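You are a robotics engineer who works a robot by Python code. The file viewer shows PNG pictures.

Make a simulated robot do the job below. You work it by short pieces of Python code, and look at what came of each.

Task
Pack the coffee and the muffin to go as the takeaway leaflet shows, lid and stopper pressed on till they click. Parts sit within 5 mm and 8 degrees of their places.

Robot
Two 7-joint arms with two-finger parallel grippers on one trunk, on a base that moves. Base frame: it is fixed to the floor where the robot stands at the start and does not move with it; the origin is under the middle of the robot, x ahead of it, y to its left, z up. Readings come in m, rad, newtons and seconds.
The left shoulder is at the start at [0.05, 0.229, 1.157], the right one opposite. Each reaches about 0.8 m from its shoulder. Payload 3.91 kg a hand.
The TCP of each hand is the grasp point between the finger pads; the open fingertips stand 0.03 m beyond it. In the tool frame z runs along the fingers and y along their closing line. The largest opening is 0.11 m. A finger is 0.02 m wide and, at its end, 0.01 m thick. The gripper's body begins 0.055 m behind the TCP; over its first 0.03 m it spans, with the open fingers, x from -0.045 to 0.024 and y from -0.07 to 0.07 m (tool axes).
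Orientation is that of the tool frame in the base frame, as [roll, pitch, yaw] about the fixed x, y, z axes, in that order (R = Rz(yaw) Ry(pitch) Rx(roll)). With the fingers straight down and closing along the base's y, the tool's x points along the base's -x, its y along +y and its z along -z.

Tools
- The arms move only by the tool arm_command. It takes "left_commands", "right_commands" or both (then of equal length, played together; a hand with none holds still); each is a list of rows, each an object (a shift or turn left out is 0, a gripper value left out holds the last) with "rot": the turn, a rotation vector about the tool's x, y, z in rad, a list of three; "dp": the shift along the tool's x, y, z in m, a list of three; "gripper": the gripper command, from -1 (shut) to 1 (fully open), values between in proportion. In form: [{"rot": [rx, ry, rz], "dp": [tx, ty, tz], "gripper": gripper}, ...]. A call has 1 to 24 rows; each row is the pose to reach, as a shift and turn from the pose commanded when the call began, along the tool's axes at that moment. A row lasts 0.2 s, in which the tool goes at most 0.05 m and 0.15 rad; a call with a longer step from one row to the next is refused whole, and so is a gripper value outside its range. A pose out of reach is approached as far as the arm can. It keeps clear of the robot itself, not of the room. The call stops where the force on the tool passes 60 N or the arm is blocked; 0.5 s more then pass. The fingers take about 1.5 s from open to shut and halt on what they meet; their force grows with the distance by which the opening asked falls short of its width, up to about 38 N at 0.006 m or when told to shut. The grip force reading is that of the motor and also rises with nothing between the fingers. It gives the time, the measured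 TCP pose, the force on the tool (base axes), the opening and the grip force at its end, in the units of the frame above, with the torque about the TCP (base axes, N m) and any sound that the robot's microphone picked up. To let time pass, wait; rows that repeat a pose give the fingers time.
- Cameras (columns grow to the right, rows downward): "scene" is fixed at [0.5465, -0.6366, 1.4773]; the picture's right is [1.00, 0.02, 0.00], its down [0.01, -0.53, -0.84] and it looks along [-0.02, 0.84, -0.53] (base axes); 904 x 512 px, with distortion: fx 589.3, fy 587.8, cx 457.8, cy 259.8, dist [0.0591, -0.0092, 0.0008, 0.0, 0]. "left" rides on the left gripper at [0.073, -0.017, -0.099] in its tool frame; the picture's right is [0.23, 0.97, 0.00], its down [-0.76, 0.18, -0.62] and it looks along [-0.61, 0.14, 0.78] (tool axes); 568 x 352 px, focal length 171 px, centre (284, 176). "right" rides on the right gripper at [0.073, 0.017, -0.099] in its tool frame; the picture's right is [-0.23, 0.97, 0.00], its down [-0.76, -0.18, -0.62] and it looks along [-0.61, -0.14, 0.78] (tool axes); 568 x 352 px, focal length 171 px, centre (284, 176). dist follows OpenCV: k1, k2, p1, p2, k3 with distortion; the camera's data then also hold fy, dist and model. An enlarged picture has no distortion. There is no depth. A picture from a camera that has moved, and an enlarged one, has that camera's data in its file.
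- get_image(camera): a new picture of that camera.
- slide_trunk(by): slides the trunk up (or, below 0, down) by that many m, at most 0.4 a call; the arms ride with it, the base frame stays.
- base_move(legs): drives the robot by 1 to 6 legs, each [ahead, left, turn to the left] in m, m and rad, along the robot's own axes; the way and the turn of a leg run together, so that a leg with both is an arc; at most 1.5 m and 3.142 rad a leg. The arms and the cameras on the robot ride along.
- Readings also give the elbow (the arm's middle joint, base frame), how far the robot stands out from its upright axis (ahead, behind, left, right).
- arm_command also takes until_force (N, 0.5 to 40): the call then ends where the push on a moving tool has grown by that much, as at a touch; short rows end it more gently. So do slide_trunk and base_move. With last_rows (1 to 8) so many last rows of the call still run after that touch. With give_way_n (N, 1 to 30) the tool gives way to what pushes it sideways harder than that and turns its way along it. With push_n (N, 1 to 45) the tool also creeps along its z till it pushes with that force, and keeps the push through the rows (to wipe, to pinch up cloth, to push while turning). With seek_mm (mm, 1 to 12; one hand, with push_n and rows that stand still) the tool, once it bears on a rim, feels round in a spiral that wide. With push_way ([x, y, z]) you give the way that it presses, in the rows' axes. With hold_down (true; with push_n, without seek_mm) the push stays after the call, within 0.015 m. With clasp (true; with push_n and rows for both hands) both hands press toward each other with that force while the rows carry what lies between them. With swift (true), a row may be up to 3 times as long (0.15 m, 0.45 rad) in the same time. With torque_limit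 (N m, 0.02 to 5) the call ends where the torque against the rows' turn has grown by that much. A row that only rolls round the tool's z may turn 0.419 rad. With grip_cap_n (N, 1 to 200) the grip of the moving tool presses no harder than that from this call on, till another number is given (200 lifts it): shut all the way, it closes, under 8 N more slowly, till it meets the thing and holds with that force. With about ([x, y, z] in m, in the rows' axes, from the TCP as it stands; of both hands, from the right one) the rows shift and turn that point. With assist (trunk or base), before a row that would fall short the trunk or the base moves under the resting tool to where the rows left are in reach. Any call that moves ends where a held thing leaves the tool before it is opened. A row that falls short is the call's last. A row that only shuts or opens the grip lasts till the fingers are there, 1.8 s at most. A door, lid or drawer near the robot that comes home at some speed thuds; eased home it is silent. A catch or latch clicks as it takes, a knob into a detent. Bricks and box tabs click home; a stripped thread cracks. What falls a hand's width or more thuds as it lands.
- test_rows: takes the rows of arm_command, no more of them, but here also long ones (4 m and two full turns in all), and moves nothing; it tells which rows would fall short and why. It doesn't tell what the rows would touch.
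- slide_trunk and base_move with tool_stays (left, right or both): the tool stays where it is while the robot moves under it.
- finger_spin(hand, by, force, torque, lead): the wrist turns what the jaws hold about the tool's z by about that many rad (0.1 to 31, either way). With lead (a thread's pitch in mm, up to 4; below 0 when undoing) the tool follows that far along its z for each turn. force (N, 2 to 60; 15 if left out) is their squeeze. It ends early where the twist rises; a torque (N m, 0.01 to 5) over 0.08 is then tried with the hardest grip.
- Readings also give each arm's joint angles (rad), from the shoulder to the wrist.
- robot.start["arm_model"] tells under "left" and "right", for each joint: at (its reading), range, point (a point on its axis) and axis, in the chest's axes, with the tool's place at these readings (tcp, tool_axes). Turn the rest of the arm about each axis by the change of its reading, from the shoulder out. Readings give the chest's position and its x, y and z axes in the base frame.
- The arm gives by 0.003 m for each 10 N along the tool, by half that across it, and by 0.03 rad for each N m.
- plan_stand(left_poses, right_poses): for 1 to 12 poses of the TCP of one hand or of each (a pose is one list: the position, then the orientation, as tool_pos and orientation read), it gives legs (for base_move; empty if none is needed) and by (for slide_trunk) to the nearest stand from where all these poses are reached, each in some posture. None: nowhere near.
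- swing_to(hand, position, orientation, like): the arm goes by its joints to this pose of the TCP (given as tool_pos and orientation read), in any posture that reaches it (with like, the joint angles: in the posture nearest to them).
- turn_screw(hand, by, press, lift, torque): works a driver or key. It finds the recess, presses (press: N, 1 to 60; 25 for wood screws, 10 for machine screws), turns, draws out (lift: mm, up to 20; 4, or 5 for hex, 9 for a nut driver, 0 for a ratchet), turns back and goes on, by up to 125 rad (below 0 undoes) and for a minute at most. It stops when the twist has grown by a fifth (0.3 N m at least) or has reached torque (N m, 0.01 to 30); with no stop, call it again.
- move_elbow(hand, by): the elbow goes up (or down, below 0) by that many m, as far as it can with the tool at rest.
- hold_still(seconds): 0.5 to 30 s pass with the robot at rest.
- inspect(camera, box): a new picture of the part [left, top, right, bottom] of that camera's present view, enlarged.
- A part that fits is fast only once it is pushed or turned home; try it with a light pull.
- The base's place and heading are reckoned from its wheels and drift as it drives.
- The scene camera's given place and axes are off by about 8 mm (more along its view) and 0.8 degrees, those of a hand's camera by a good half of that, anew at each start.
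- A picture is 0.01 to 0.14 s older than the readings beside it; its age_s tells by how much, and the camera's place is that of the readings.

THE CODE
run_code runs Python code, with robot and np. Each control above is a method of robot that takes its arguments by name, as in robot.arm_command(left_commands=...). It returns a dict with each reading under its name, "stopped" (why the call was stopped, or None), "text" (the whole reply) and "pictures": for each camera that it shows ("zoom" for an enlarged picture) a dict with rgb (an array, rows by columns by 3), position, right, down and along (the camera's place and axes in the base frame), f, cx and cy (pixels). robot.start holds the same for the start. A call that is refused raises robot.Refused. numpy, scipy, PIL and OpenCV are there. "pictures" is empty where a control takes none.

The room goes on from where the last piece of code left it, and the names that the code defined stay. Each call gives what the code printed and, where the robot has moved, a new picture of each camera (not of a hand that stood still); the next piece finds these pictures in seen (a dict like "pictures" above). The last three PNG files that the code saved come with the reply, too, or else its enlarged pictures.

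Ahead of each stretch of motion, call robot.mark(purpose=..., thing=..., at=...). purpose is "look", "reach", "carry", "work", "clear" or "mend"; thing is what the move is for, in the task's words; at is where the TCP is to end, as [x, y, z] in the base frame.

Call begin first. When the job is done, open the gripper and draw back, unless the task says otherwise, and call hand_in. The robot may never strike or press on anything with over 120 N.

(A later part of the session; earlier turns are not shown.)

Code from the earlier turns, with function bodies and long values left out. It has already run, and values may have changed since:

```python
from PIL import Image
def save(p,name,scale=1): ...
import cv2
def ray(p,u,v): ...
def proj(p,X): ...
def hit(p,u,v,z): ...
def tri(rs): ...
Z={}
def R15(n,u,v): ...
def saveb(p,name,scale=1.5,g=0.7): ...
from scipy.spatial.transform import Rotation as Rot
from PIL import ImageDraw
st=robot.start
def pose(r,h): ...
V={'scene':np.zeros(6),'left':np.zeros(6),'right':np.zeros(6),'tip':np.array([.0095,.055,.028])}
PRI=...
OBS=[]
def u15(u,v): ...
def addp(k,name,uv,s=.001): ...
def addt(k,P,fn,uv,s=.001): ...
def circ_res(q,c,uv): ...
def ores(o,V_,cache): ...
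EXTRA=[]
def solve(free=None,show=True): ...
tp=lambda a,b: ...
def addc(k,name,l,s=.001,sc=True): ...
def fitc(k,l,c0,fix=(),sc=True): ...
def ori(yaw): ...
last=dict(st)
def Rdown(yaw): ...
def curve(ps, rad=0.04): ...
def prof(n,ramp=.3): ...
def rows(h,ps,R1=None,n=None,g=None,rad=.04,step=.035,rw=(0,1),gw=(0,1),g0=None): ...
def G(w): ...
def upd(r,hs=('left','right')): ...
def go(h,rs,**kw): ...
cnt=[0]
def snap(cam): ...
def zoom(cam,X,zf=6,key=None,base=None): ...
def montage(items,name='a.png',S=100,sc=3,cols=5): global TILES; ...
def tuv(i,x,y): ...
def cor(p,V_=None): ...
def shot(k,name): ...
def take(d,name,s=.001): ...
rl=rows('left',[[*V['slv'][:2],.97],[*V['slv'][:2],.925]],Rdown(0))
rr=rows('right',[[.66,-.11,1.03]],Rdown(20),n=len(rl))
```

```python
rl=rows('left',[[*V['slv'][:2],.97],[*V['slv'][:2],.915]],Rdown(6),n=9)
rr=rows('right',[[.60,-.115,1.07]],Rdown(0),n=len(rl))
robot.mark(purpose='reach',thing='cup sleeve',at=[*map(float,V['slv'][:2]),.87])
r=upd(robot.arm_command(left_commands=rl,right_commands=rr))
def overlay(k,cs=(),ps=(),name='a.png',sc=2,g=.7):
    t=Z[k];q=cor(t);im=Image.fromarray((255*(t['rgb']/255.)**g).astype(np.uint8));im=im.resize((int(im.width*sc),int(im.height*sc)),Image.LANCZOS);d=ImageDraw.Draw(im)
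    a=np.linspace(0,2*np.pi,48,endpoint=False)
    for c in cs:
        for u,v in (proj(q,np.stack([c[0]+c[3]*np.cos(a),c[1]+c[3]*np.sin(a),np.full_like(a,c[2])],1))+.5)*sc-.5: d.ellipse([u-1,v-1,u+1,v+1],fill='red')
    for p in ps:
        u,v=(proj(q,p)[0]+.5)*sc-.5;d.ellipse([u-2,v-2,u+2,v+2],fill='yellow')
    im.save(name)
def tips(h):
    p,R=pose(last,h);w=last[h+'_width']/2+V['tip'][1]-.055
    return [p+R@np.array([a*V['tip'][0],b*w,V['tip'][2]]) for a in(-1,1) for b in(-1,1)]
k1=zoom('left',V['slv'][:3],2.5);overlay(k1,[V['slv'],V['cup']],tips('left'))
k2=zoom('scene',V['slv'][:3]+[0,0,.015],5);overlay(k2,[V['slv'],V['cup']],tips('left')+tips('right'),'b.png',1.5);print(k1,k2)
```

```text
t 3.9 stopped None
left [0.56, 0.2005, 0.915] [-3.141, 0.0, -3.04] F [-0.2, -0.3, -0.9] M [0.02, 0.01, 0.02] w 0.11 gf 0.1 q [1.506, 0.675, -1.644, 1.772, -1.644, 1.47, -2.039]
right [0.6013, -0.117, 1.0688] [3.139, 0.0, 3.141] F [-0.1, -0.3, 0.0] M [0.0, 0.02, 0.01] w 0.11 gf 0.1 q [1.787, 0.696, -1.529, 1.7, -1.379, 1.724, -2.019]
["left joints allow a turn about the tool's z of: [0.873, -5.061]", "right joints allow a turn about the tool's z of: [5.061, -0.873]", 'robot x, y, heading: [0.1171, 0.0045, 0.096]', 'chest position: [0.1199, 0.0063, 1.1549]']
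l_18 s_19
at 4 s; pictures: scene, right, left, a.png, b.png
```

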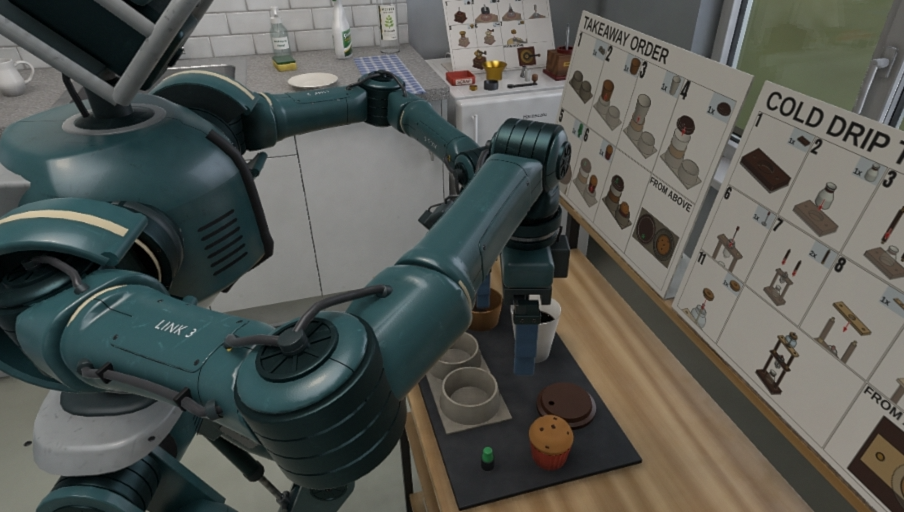

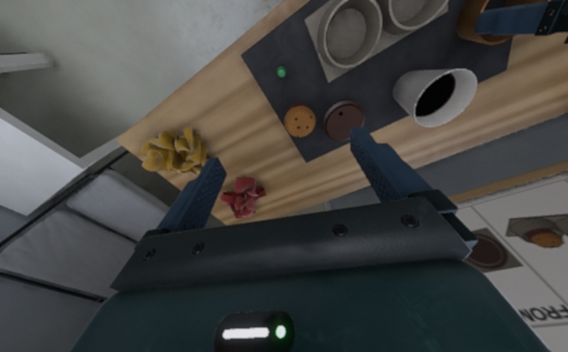

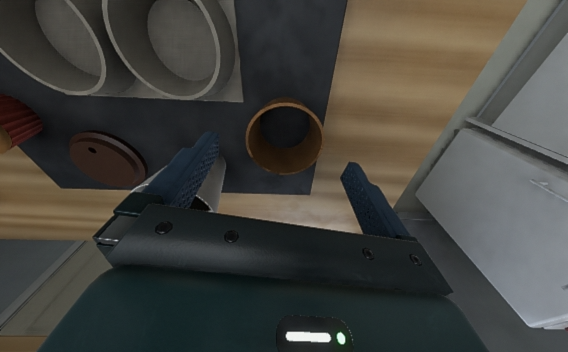

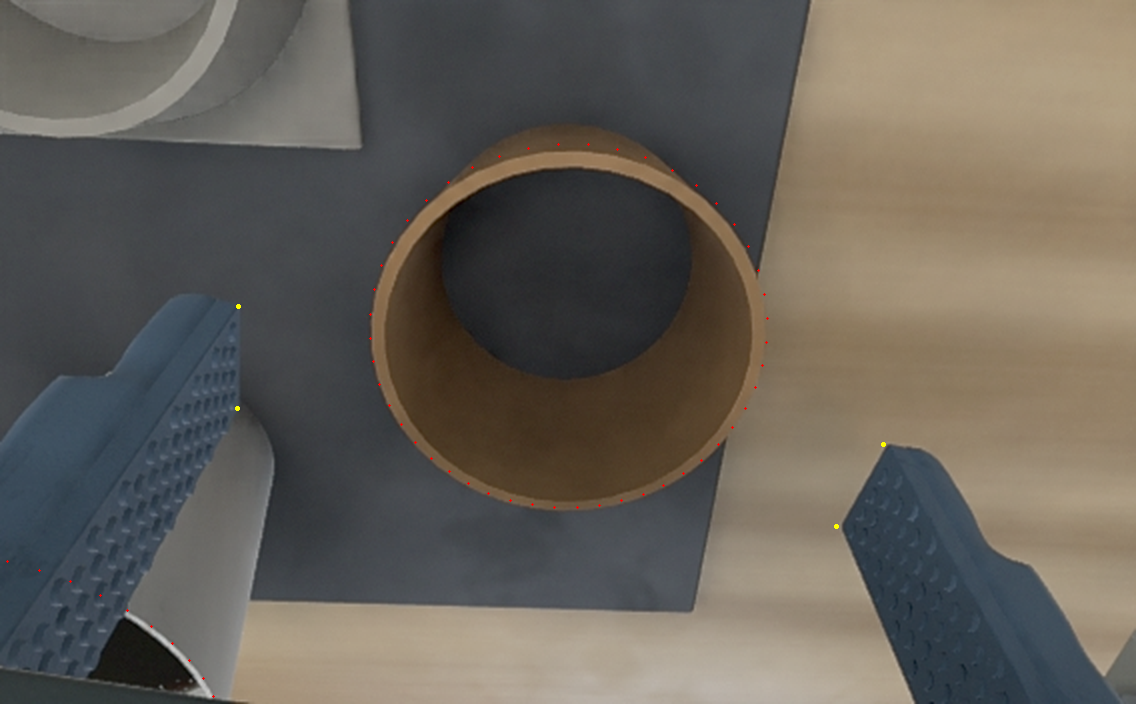

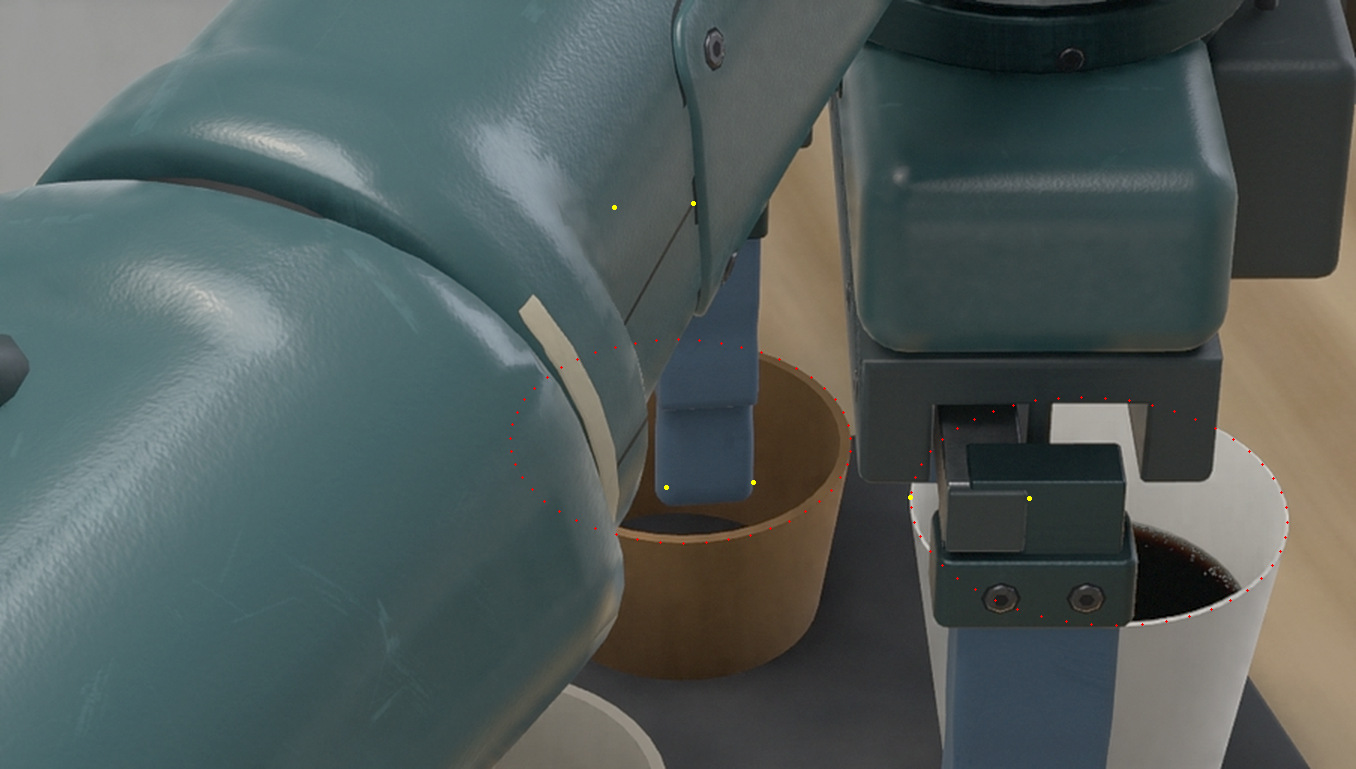

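```python
u2=lambda u,v:[(u+.5)/2-.5,(v+.5)/2-.5]
shot(k1,'2');addc(k1,'slv',[u2(*x) for x in [(372,330),(570,151),(765,330),(570,511),(450,187),(690,187),(430,457),(705,458)]],.001,sc=False)
addp(k1,'carBL',u2(362,150));addp(k1,'matBL',u2(693,612))
addt(k2,pose(last,'left'),lambda V_:[0,-.0625,V_['tip'][2]],u15(704,505),.001)
k3=zoom('left',V['pL'][:3]+[.01,0,0],2.5);overlay(k3,[V['pL'],V['pR']],name='b.png')
p,R=pose(last,'right')
montage([('left','hole'),('left','matBR')]+[('right',n) for n in('carFR','carBR','carBL','stop','hole','chip','matFR','matBR')]+[('scene',p+R@[0,-.0625,V['tip'][2]])])
k4=zoom('right',V['cup'][:3],4);overlay(k4,[V['cup']],name='c.png')
```

```text
at 4 s; pictures: b.png, a.png, c.png
```

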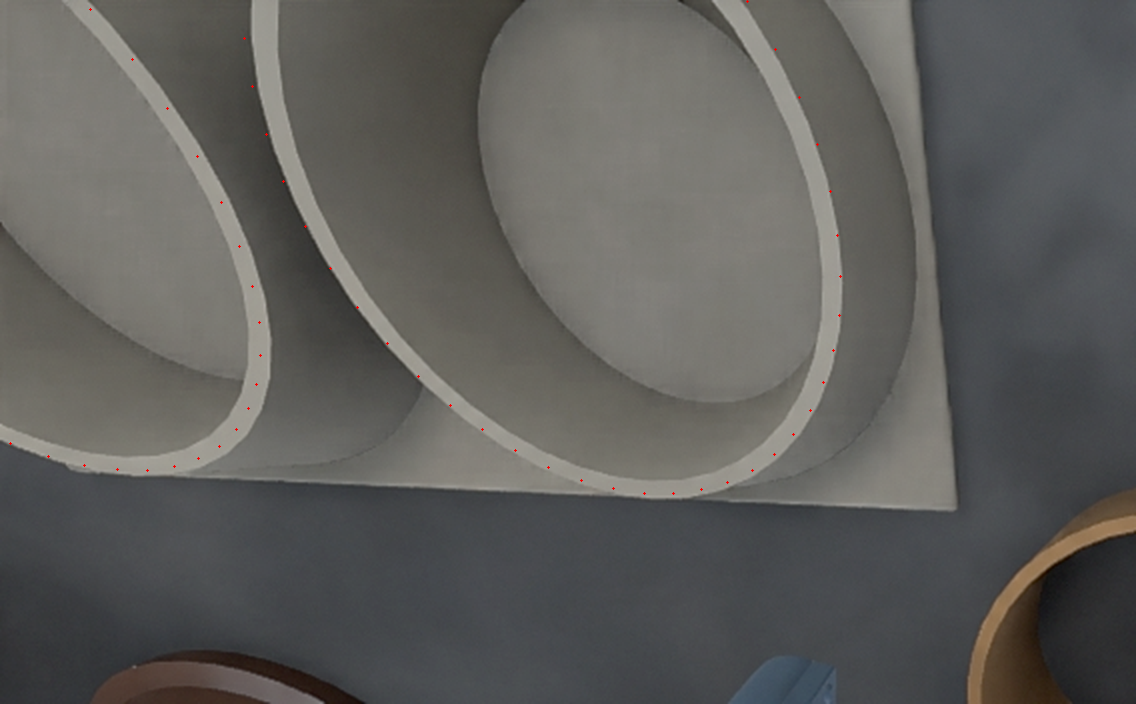

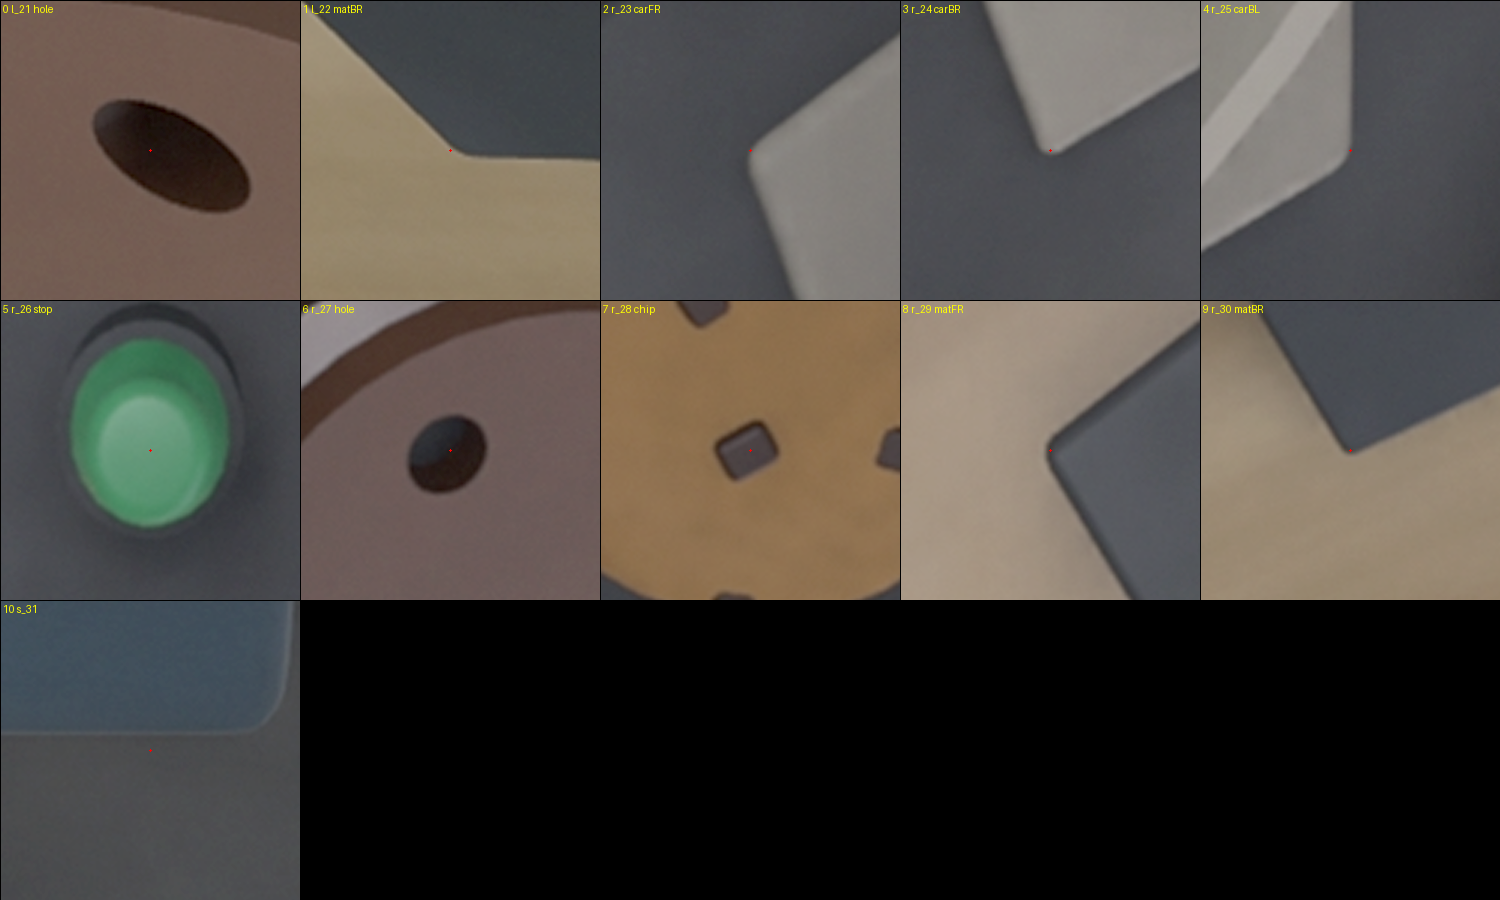

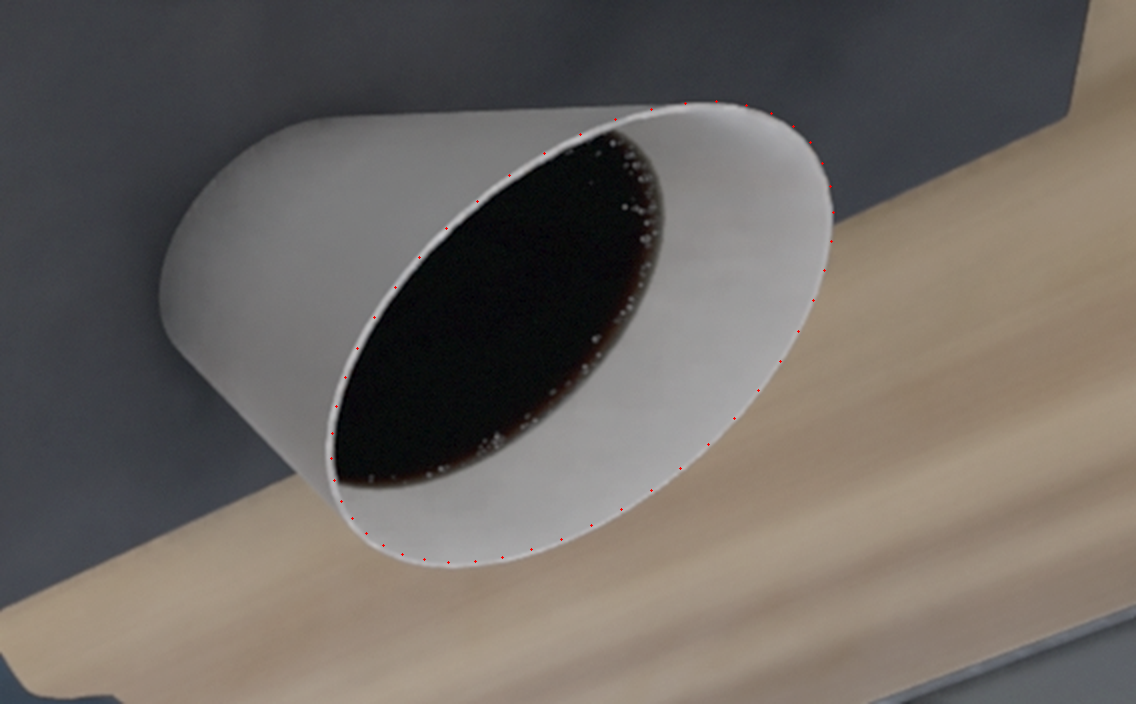

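```python
take({0:(172,156),1:(460,155)},'2',.002)
take({2:(749,155),3:(1046,156),4:(1350,162),5:(150,459),6:(447,454),7:(748,453),8:(1049,450),9:(1350,456)},'2')
shot(k3,'2');shot(k4,'2')
addc(k3,'pL',[u2(*x) for x in [(251,30),(283,175),(420,381),(660,499),(800,433),(843,280),(775,50)]],.002,sc=False)
addc(k3,'pR',[u2(*x) for x in [(95,0),(210,156),(271,350),(238,440),(135,475),(0,441)]],.003,sc=False)
addc(k4,'cup',[u2(*x) for x in [(326,450),(445,569),(833,215),(715,102),(445,226),(709,445)]],.002,sc=False)
solve()
```

```text
cost 37.95269991826197
scene [-0.0088 -0.003   0.0101 -0.0046 -0.0028  0.0012] sd [1.8 1.9 1.9 1.7 2.2 2.2]
left [ 0.0044  0.0132 -0.004  -0.0029 -0.0034 -0.0046] sd [2.3 1.8 1.4 0.4 1.3 1.7]
right [-0.0051 -0.0009  0.0019 -0.0002 -0.0032 -0.0002] sd [2.2 1.8 1.4 0.4 1.3 1.7]
tip [0.0097 0.0559 0.0281] sd [0.2 0.3 2. ]
carFL [0.4548 0.1198 0.8141] sd [0.6 0.5 2.2]
carFR [ 0.51   -0.0606  0.814 ] sd [0.6 0.5 2.2]
carBR [ 0.6047 -0.0315  0.8142] sd [0.7 0.5 2.2]
stop [ 0.5668 -0.1113  0.8411] sd [0.7 0.5 2.2]
hole [ 0.6632 -0.0139  0.8272] sd [0.8 0.5 2.2]
matFL [0.4137 0.2055 0.8102] sd [0.7 0.8 2.2]
matFR [ 0.5296 -0.1734  0.8096] sd [0.7 0.6 2.3]
matBL [0.6595 0.2821 0.8104] sd [0.8 0.7 2.3]
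matBR [ 0.7761 -0.0985  0.8105] sd [1.1 0.6 2.2]
pL [0.516  0.088  0.8469 0.041 ] sd [0.5 0.4 2.1 0.1]
pR [0.5429 0.0004 0.847  0.0409] sd [0.6 0.5 2.1 0.2]
slv [0.5611 0.2017 0.857  0.0398] sd [0.6 0.5 2.2 0.2]
cup [0.6478 0.1155 0.903  0.04  ] sd [0.7 0.6 2.1 0.2]
chip [ 0.6515 -0.0999  0.8751] sd [0.8 0.5 2.2]
carBL [0.5495 0.1491 0.8144] sd [0.6 0.4 2.2]
drift [ 0.0004 -0.0005 -0.0011] sd [0.7 0.9 1.3]
sh_l0 [-0.0003 -0.0001  0.0001  0.      0.0002 -0.    ] sd [0.9 0.9 0.9 0.4 0.4 0.4]
sh_r0 [-0.0002 -0.0002 -0.0003 -0.0001  0.0001 -0.0001] sd [0.9 0.9 0.9 0.5 0.4 0.5]
sh_l1 [-0.0002  0.0001  0.0002 -0.      0.      0.0002] sd [0.9 0.8 0.8 0.4 0.4 0.4]
sh_r1 [-0.0001  0.0001  0.0007  0.0003  0.0001 -0.    ] sd [0.9 0.8 0.9 0.4 0.4 0.4]
sh_l2 [ 0.0005  0.0003 -0.0003 -0.     -0.0001 -0.0004] sd [1.  0.9 0.9 0.4 0.4 0.4]
sh_r2 [ 0.      0.0002 -0.0004  0.0001  0.      0.0001] sd [0.9 0.9 0.8 0.4 0.4 0.4]
  big l_20 pR 2.5
at 4 s; pictures: none, as the robot has not moved
```

```python
r=go('left',rows('left',[[*V['slv'][:2],.869]],Rdown(6),n=5,g=G(.096)))
r=go('left',[{'gripper':-1}],grip_cap_n=8)
k1=zoom('left',V['slv'][:3],2.2);overlay(k1,[V['slv']],tips('left'))
```

```text
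t 5.3 stopped None
left [0.5619, 0.2015, 0.8693] [-3.141, -0.001, -3.033] F [1.9, 0.5, -0.4] M [0.0, -0.01, -0.01] w 0.0957 gf 0.1 q [1.426, 0.656, -1.682, 1.724, -1.716, 1.393, -2.046]
["left joints allow a turn about the tool's z of: [0.873, -5.061]", 'robot x, y, heading: [0.1171, 0.0045, 0.096]', 'chest position: [0.1199, 0.0063, 1.1549]']
t 6.9 stopped None
left [0.5619, 0.2015, 0.8692] [-3.141, -0.001, -3.033] F [0.6, 0.4, 0.1] M [0.03, 0.0, 0.01] w 0.0782 gf 8.8 q [1.426, 0.656, -1.682, 1.724, -1.716, 1.393, -2.046]
["left joints allow a turn about the tool's z of: [0.873, -5.061]", 'robot x, y, heading: [0.1171, 0.0045, 0.096]', 'chest position: [0.1199, 0.0063, 1.1549]']
at 7 s; pictures: scene, left, a.png
```

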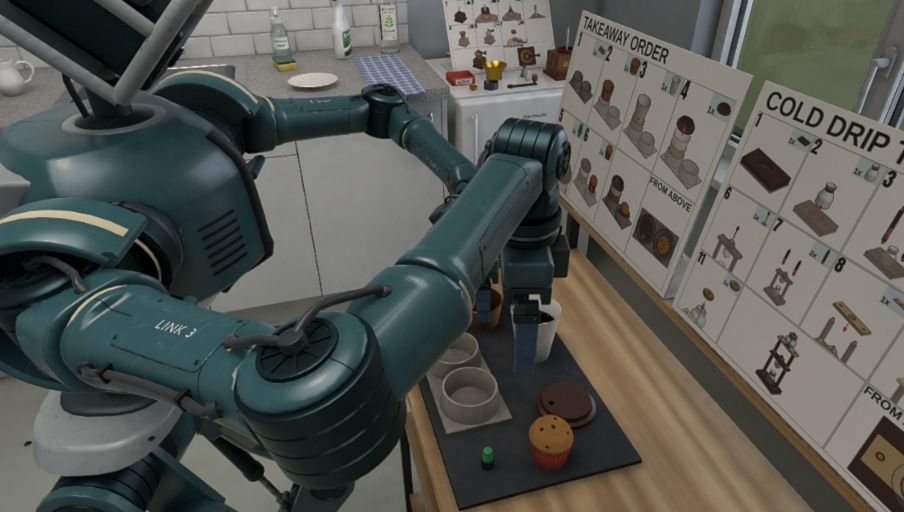

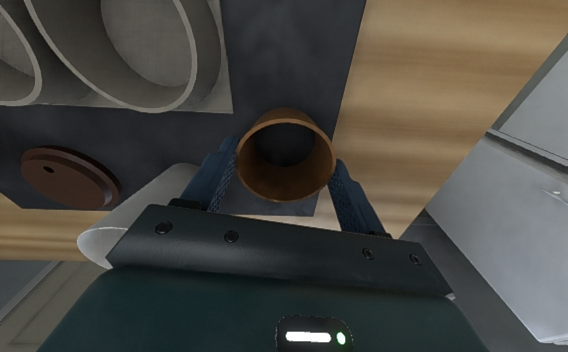

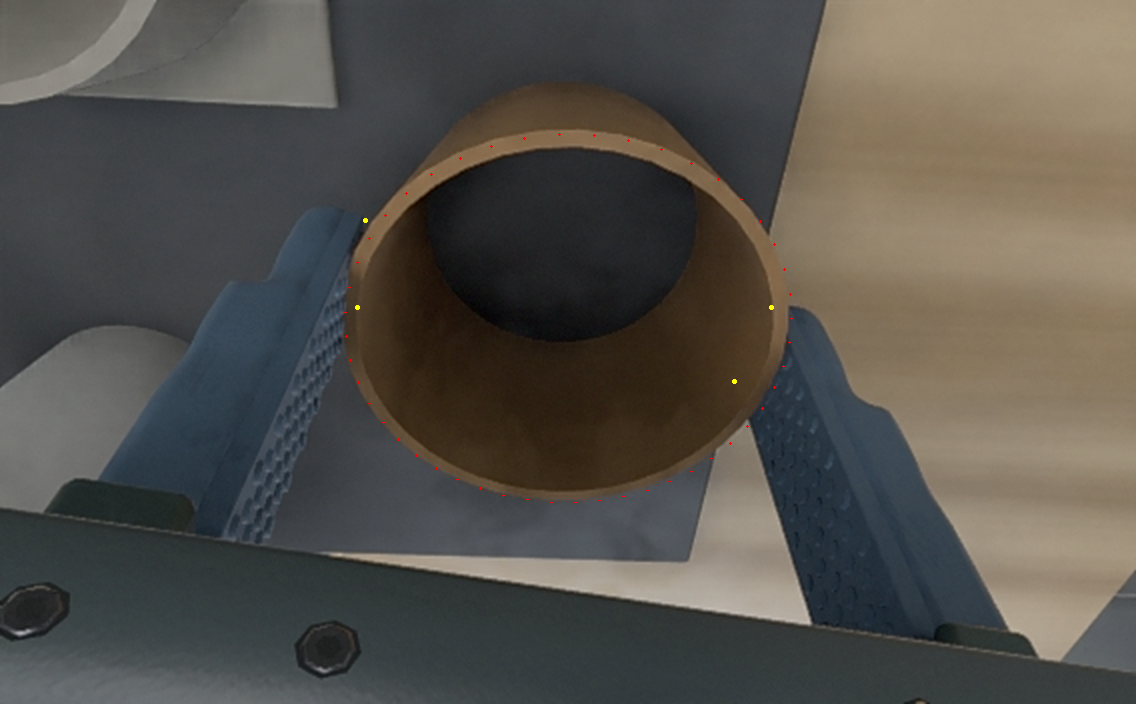

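```python
c,e=fitc(k1,[u2(*x) for x in [(345,310),(567,128),(789,312),(565,500),(425,172),(712,176),(410,447),(720,447)]],V['slv'],(3,),sc=False);print(c,e)
off=c[:3]-pose(last,'left')[0];print(off)
T=V['pL'][:2]-off[:2]
robot.mark(purpose='carry',thing='cup sleeve',at=[*map(float,T),.886])
p=pose(last,'left')[0]
r=go('left',rows('left',[[p[0],p[1],.935],[*T,.935],[*T,.91]],Rdown(6),rad=[.028,.03],step=.028))
k1=zoom('left',pose(last,'left')[0]+[0,0,-.025],2.2);overlay(k1,[V['pL'],[*(pose(last,'left')[0]+off),.0398]],tips('left'))
k2=zoom('scene',V['pL'][:3]+[0,0,.015],5);overlay(k2,[V['pL']],[],'b.png',1.5)
```

```text
[0.5609 0.2012 0.8562 0.0398] 1.0
[-0.001  -0.0003 -0.013 ]
t 9.2 stopped None
left [0.5158, 0.0894, 0.9095] [3.14, -0.001, -3.033] F [0.1, -0.2, 0.7] M [-0.02, 0.0, -0.02] w 0.0781 gf 9.0 q [1.487, 0.417, -1.655, 1.84, -1.676, 1.48, -1.7]
["left joints allow a turn about the tool's z of: [1.222, -4.712]", 'robot x, y, heading: [0.1171, 0.0045, 0.096]', 'chest position: [0.1207, 0.0067, 1.1556]']
at 9 s; pictures: scene, left, a.png, b.png
```

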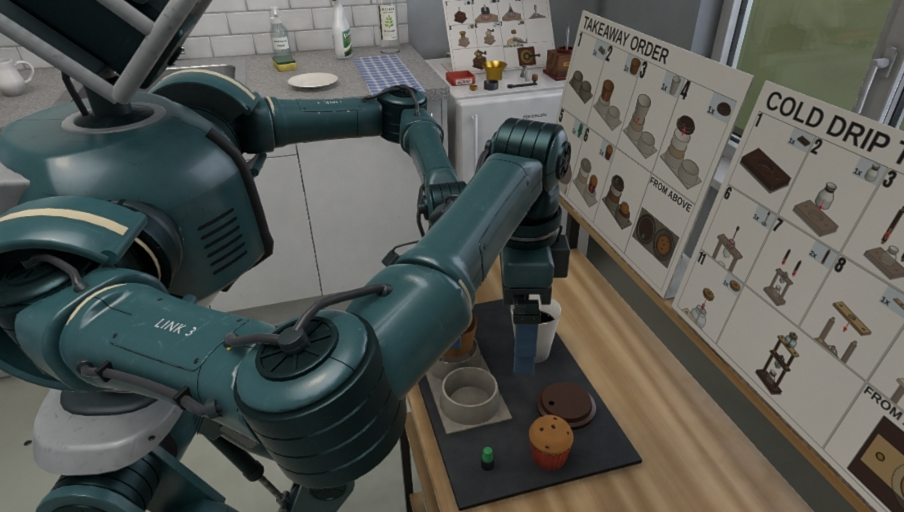

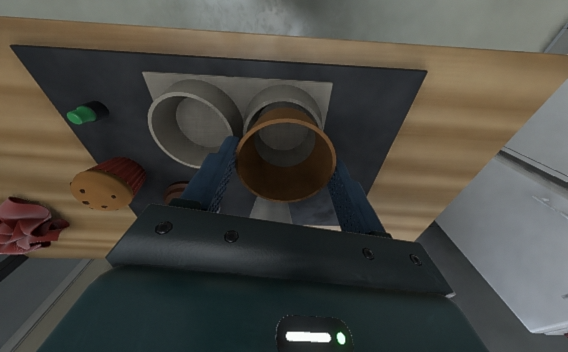

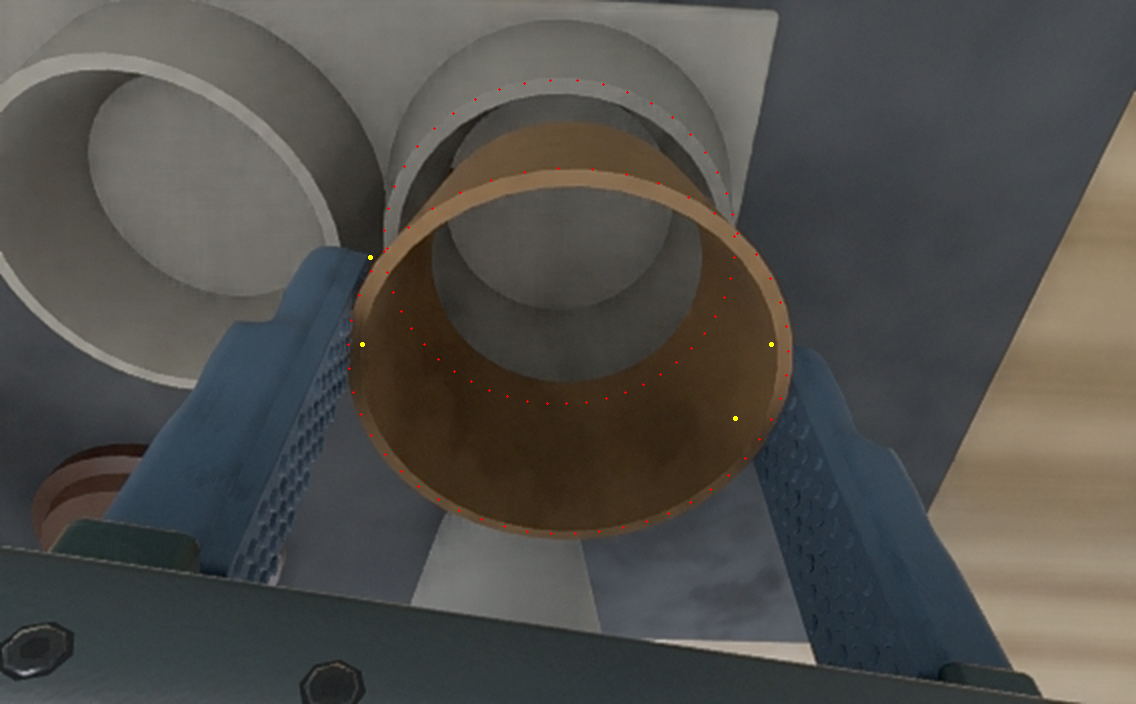

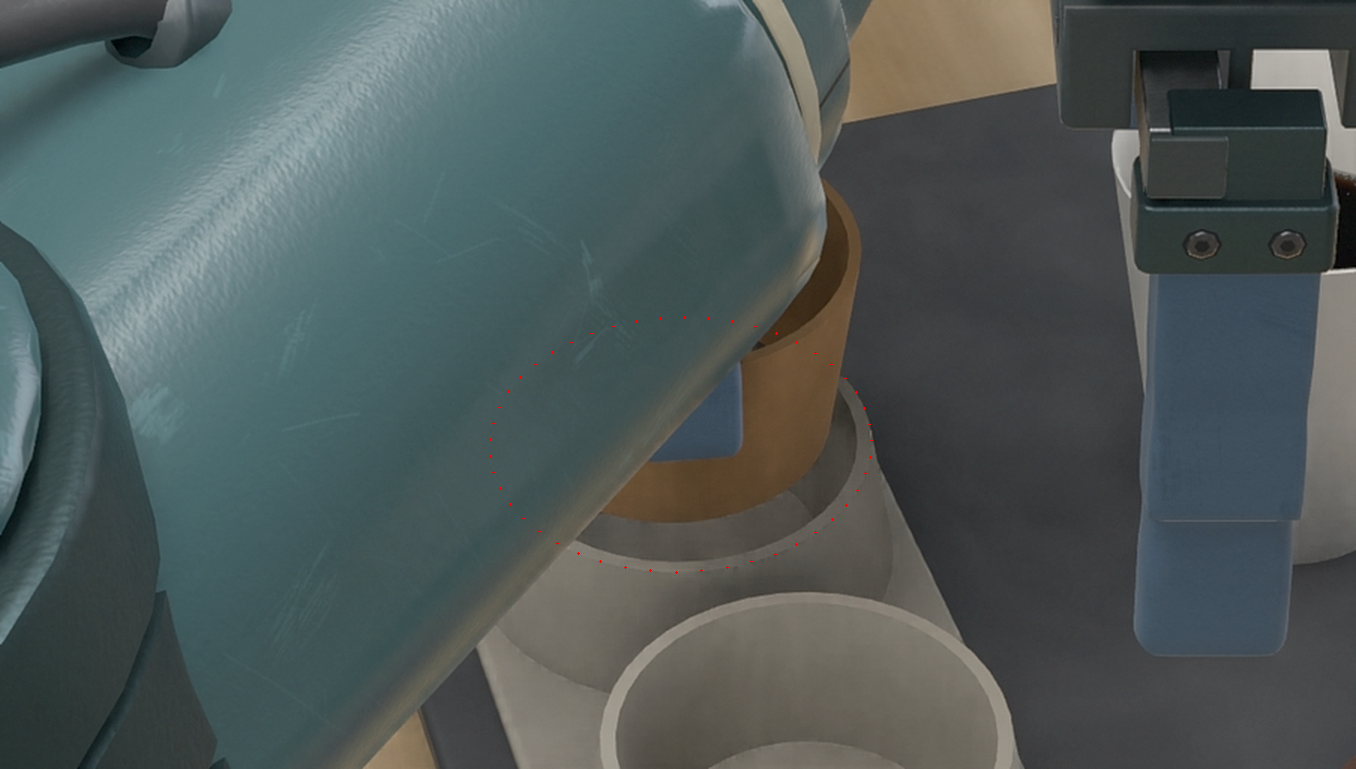

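```python
montage([('left',n) for n in('carFL','carFR','stop','chip','matFL','matFR')],name='c.png',cols=6)
shot(k1,'3');addc(k1,'pL',[u2(*x) for x in [(384,230),(560,78),(735,225),(430,129),(690,130)]],.0015,sc=False)
T=V['pL'][:2]+[.0002,-.0002]
r=go('left',rows('left',[[*T,.882]],Rdown(6),n=10),until_force=3)
k2=zoom('scene',V['pL'][:3]+[0,0,.015],5);overlay(k2,[V['pL']],[],'b.png',1.5)
k1=zoom('left',pose(last,'left')[0]+[0,0,-.025],2.2);overlay(k1,[V['pL'],[*(pose(last,'left')[0]+off),.0398]],tips('left'))
```

```text
t 11.7 stopped stopped in row 10 (left hand): the force on the tool changed by as much as was asked; the commanded pose now lies on the row's line, as far along as the tool got
left [0.5161, 0.0877, 0.8854] [3.139, -0.001, -3.041] F [-0.5, -0.3, 0.5] M [-0.01, -0.02, -0.06] w 0.0781 gf 8.1 q [1.443, 0.401, -1.684, 1.812, -1.724, 1.442, -1.714]
["left joints allow a turn about the tool's z of: [1.222, -4.887]", 'robot x, y, heading: [0.1171, 0.0045, 0.096]', 'chest position: [0.1207, 0.0066, 1.1556]', "stopped in row 10 (left hand): the force on the tool changed by as much as was asked; the commanded pose now lies on the row's line, as far along as the tool got"]
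at 12 s; pictures: scene, left, c.png, b.png, a.png
```

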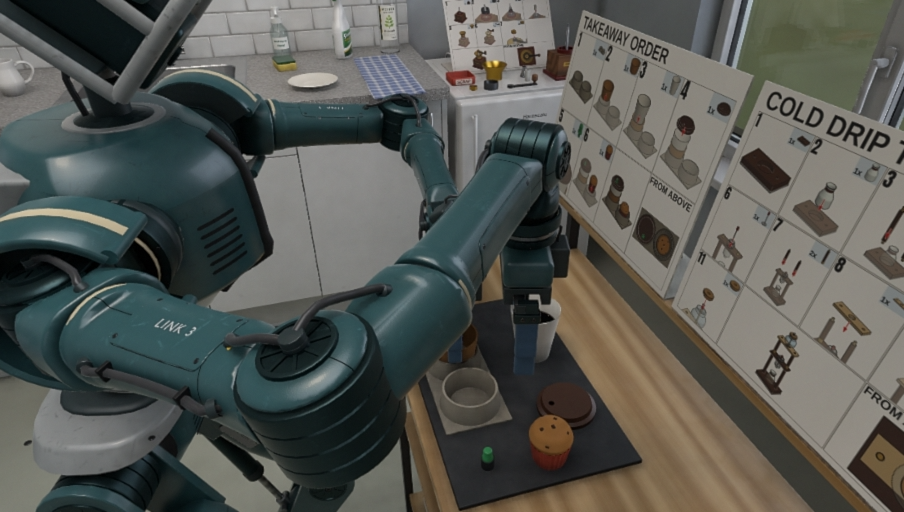

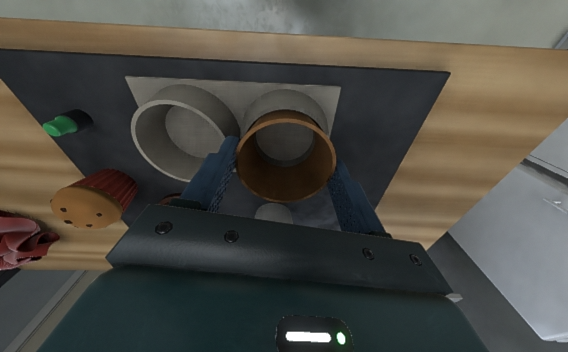

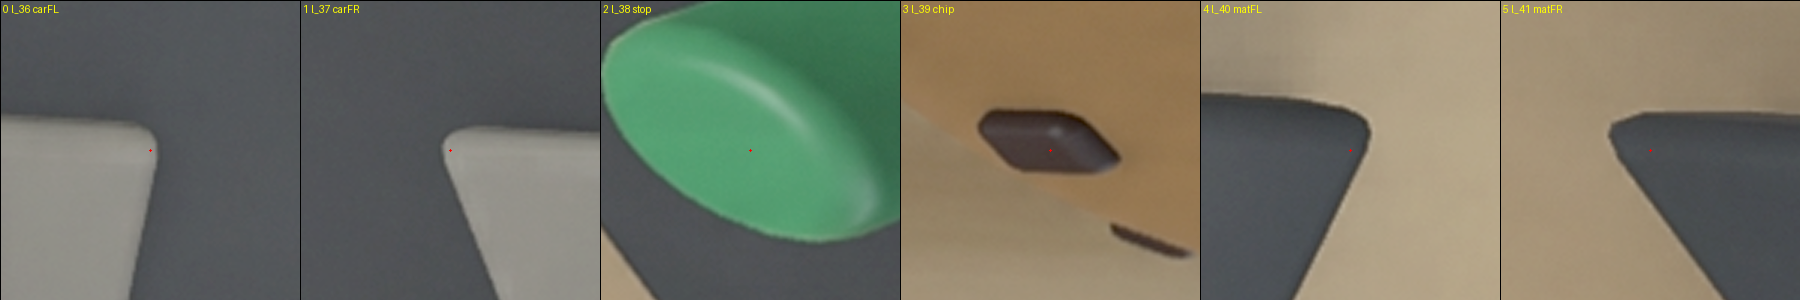

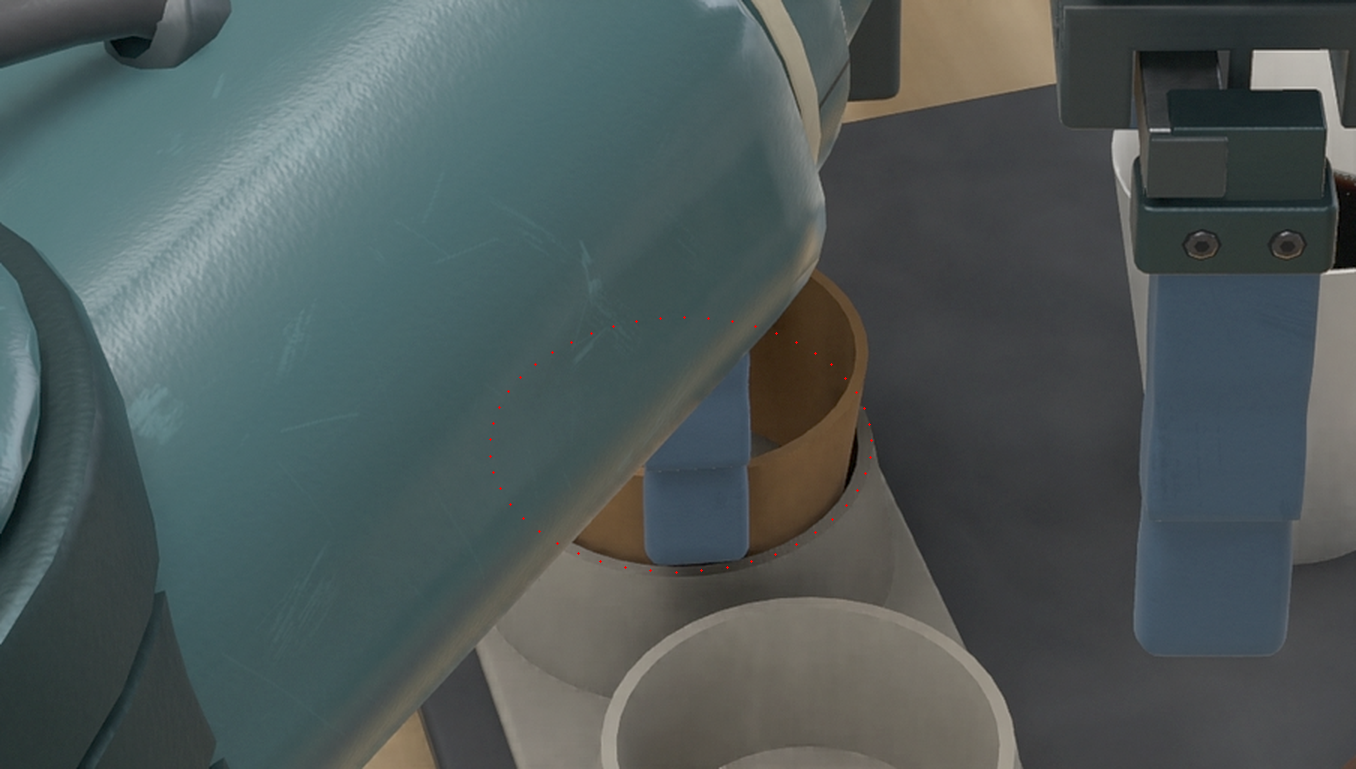

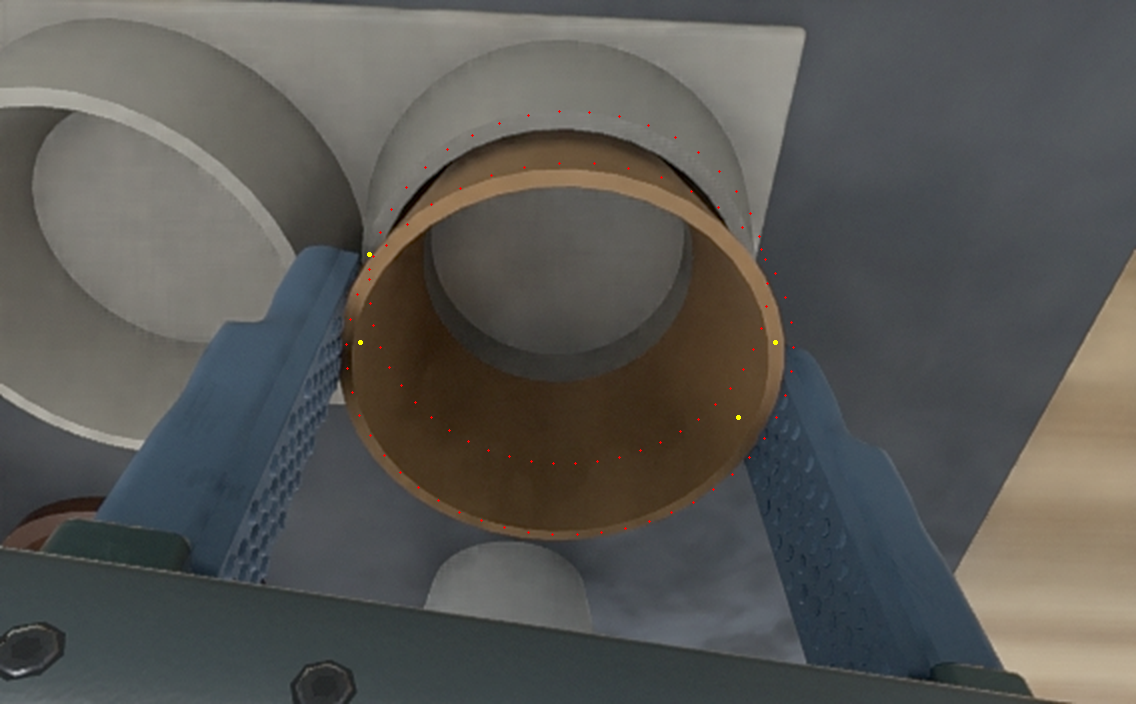

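```python
CAMT={}
for h in('left','right'):
    p,R=pose(st,h);c=st['pictures'][h];M=np.stack([c['right'],c['down'],c['along']],1);CAMT[h]=(R.T@(c['position']-p),R.T@M)
def camtool(pic):
    M=np.stack([pic['right'],pic['down'],pic['along']],1);t,Rc=CAMT[pic['cam']];R=M@Rc.T;return pic['position']-R@t,R
g=robot.get_image(camera='left');print(g['text']);pp,RR=camtool(snap('left'));print(pp,Rot.from_matrix(RR).as_euler('xyz'))
robot.mark(purpose='clear',thing='cup sleeve',at=[.516,.088,.93])
r=go('left',[{'gripper':G(.10)}])
robot.mark(purpose='reach',thing='coffee cup',at=[*map(float,V['cup'][:2]),.914])
p=pose(last,'left')[0];C=V['cup'][:2]
r=go('left',rows('left',[[p[0],p[1],.965],[*C,.965],[*C,.945]],Rdown(6),rad=[.045,.03],step=.032))
k1=zoom('left',V['cup'][:3],2.2);overlay(k1,[V['cup']],tips('left'))
k2=zoom('scene',V['pL'][:3]+[0,0,.015],5);overlay(k2,[V['pL']],[],'b.png',1.5)
pp,RR=camtool(Z[k1]);print(pp,Rot.from_matrix(RR).as_euler('xyz'))
```

```text
taken
[0.5163 0.0863 0.886 ] [-3.1416 -0.0027 -3.0417]
t 12.4 stopped None
left [0.5148, 0.0879, 0.8852] [3.139, -0.001, -3.041] F [-0.6, 0.4, 0.7] M [-0.03, 0.01, 0.01] w 0.1 gf 0.0 q [1.443, 0.401, -1.686, 1.815, -1.724, 1.442, -1.71]
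["left joints allow a turn about the tool's z of: [1.222, -4.887]", 'robot x, y, heading: [0.1171, 0.0045, 0.096]', 'chest position: [0.1207, 0.0066, 1.1556]']
t 14.7 stopped None
left [0.6493, 0.1138, 0.9454] [3.139, 0.0, -3.041] F [0.9, 0.1, -0.3] M [-0.02, -0.01, -0.02] w 0.1 gf 0.0 q [1.536, 0.274, -1.585, 1.258, -1.595, 1.538, -2.155]
["left joints allow a turn about the tool's z of: [0.698, -5.061]", 'robot x, y, heading: [0.1171, 0.0045, 0.096]', 'chest position: [0.1207, 0.0067, 1.1556]']
[0.6474 0.1133 0.9464] [-3.1389  0.0002 -3.0415]
at 15 s; pictures: scene, left, a.png, b.png
```

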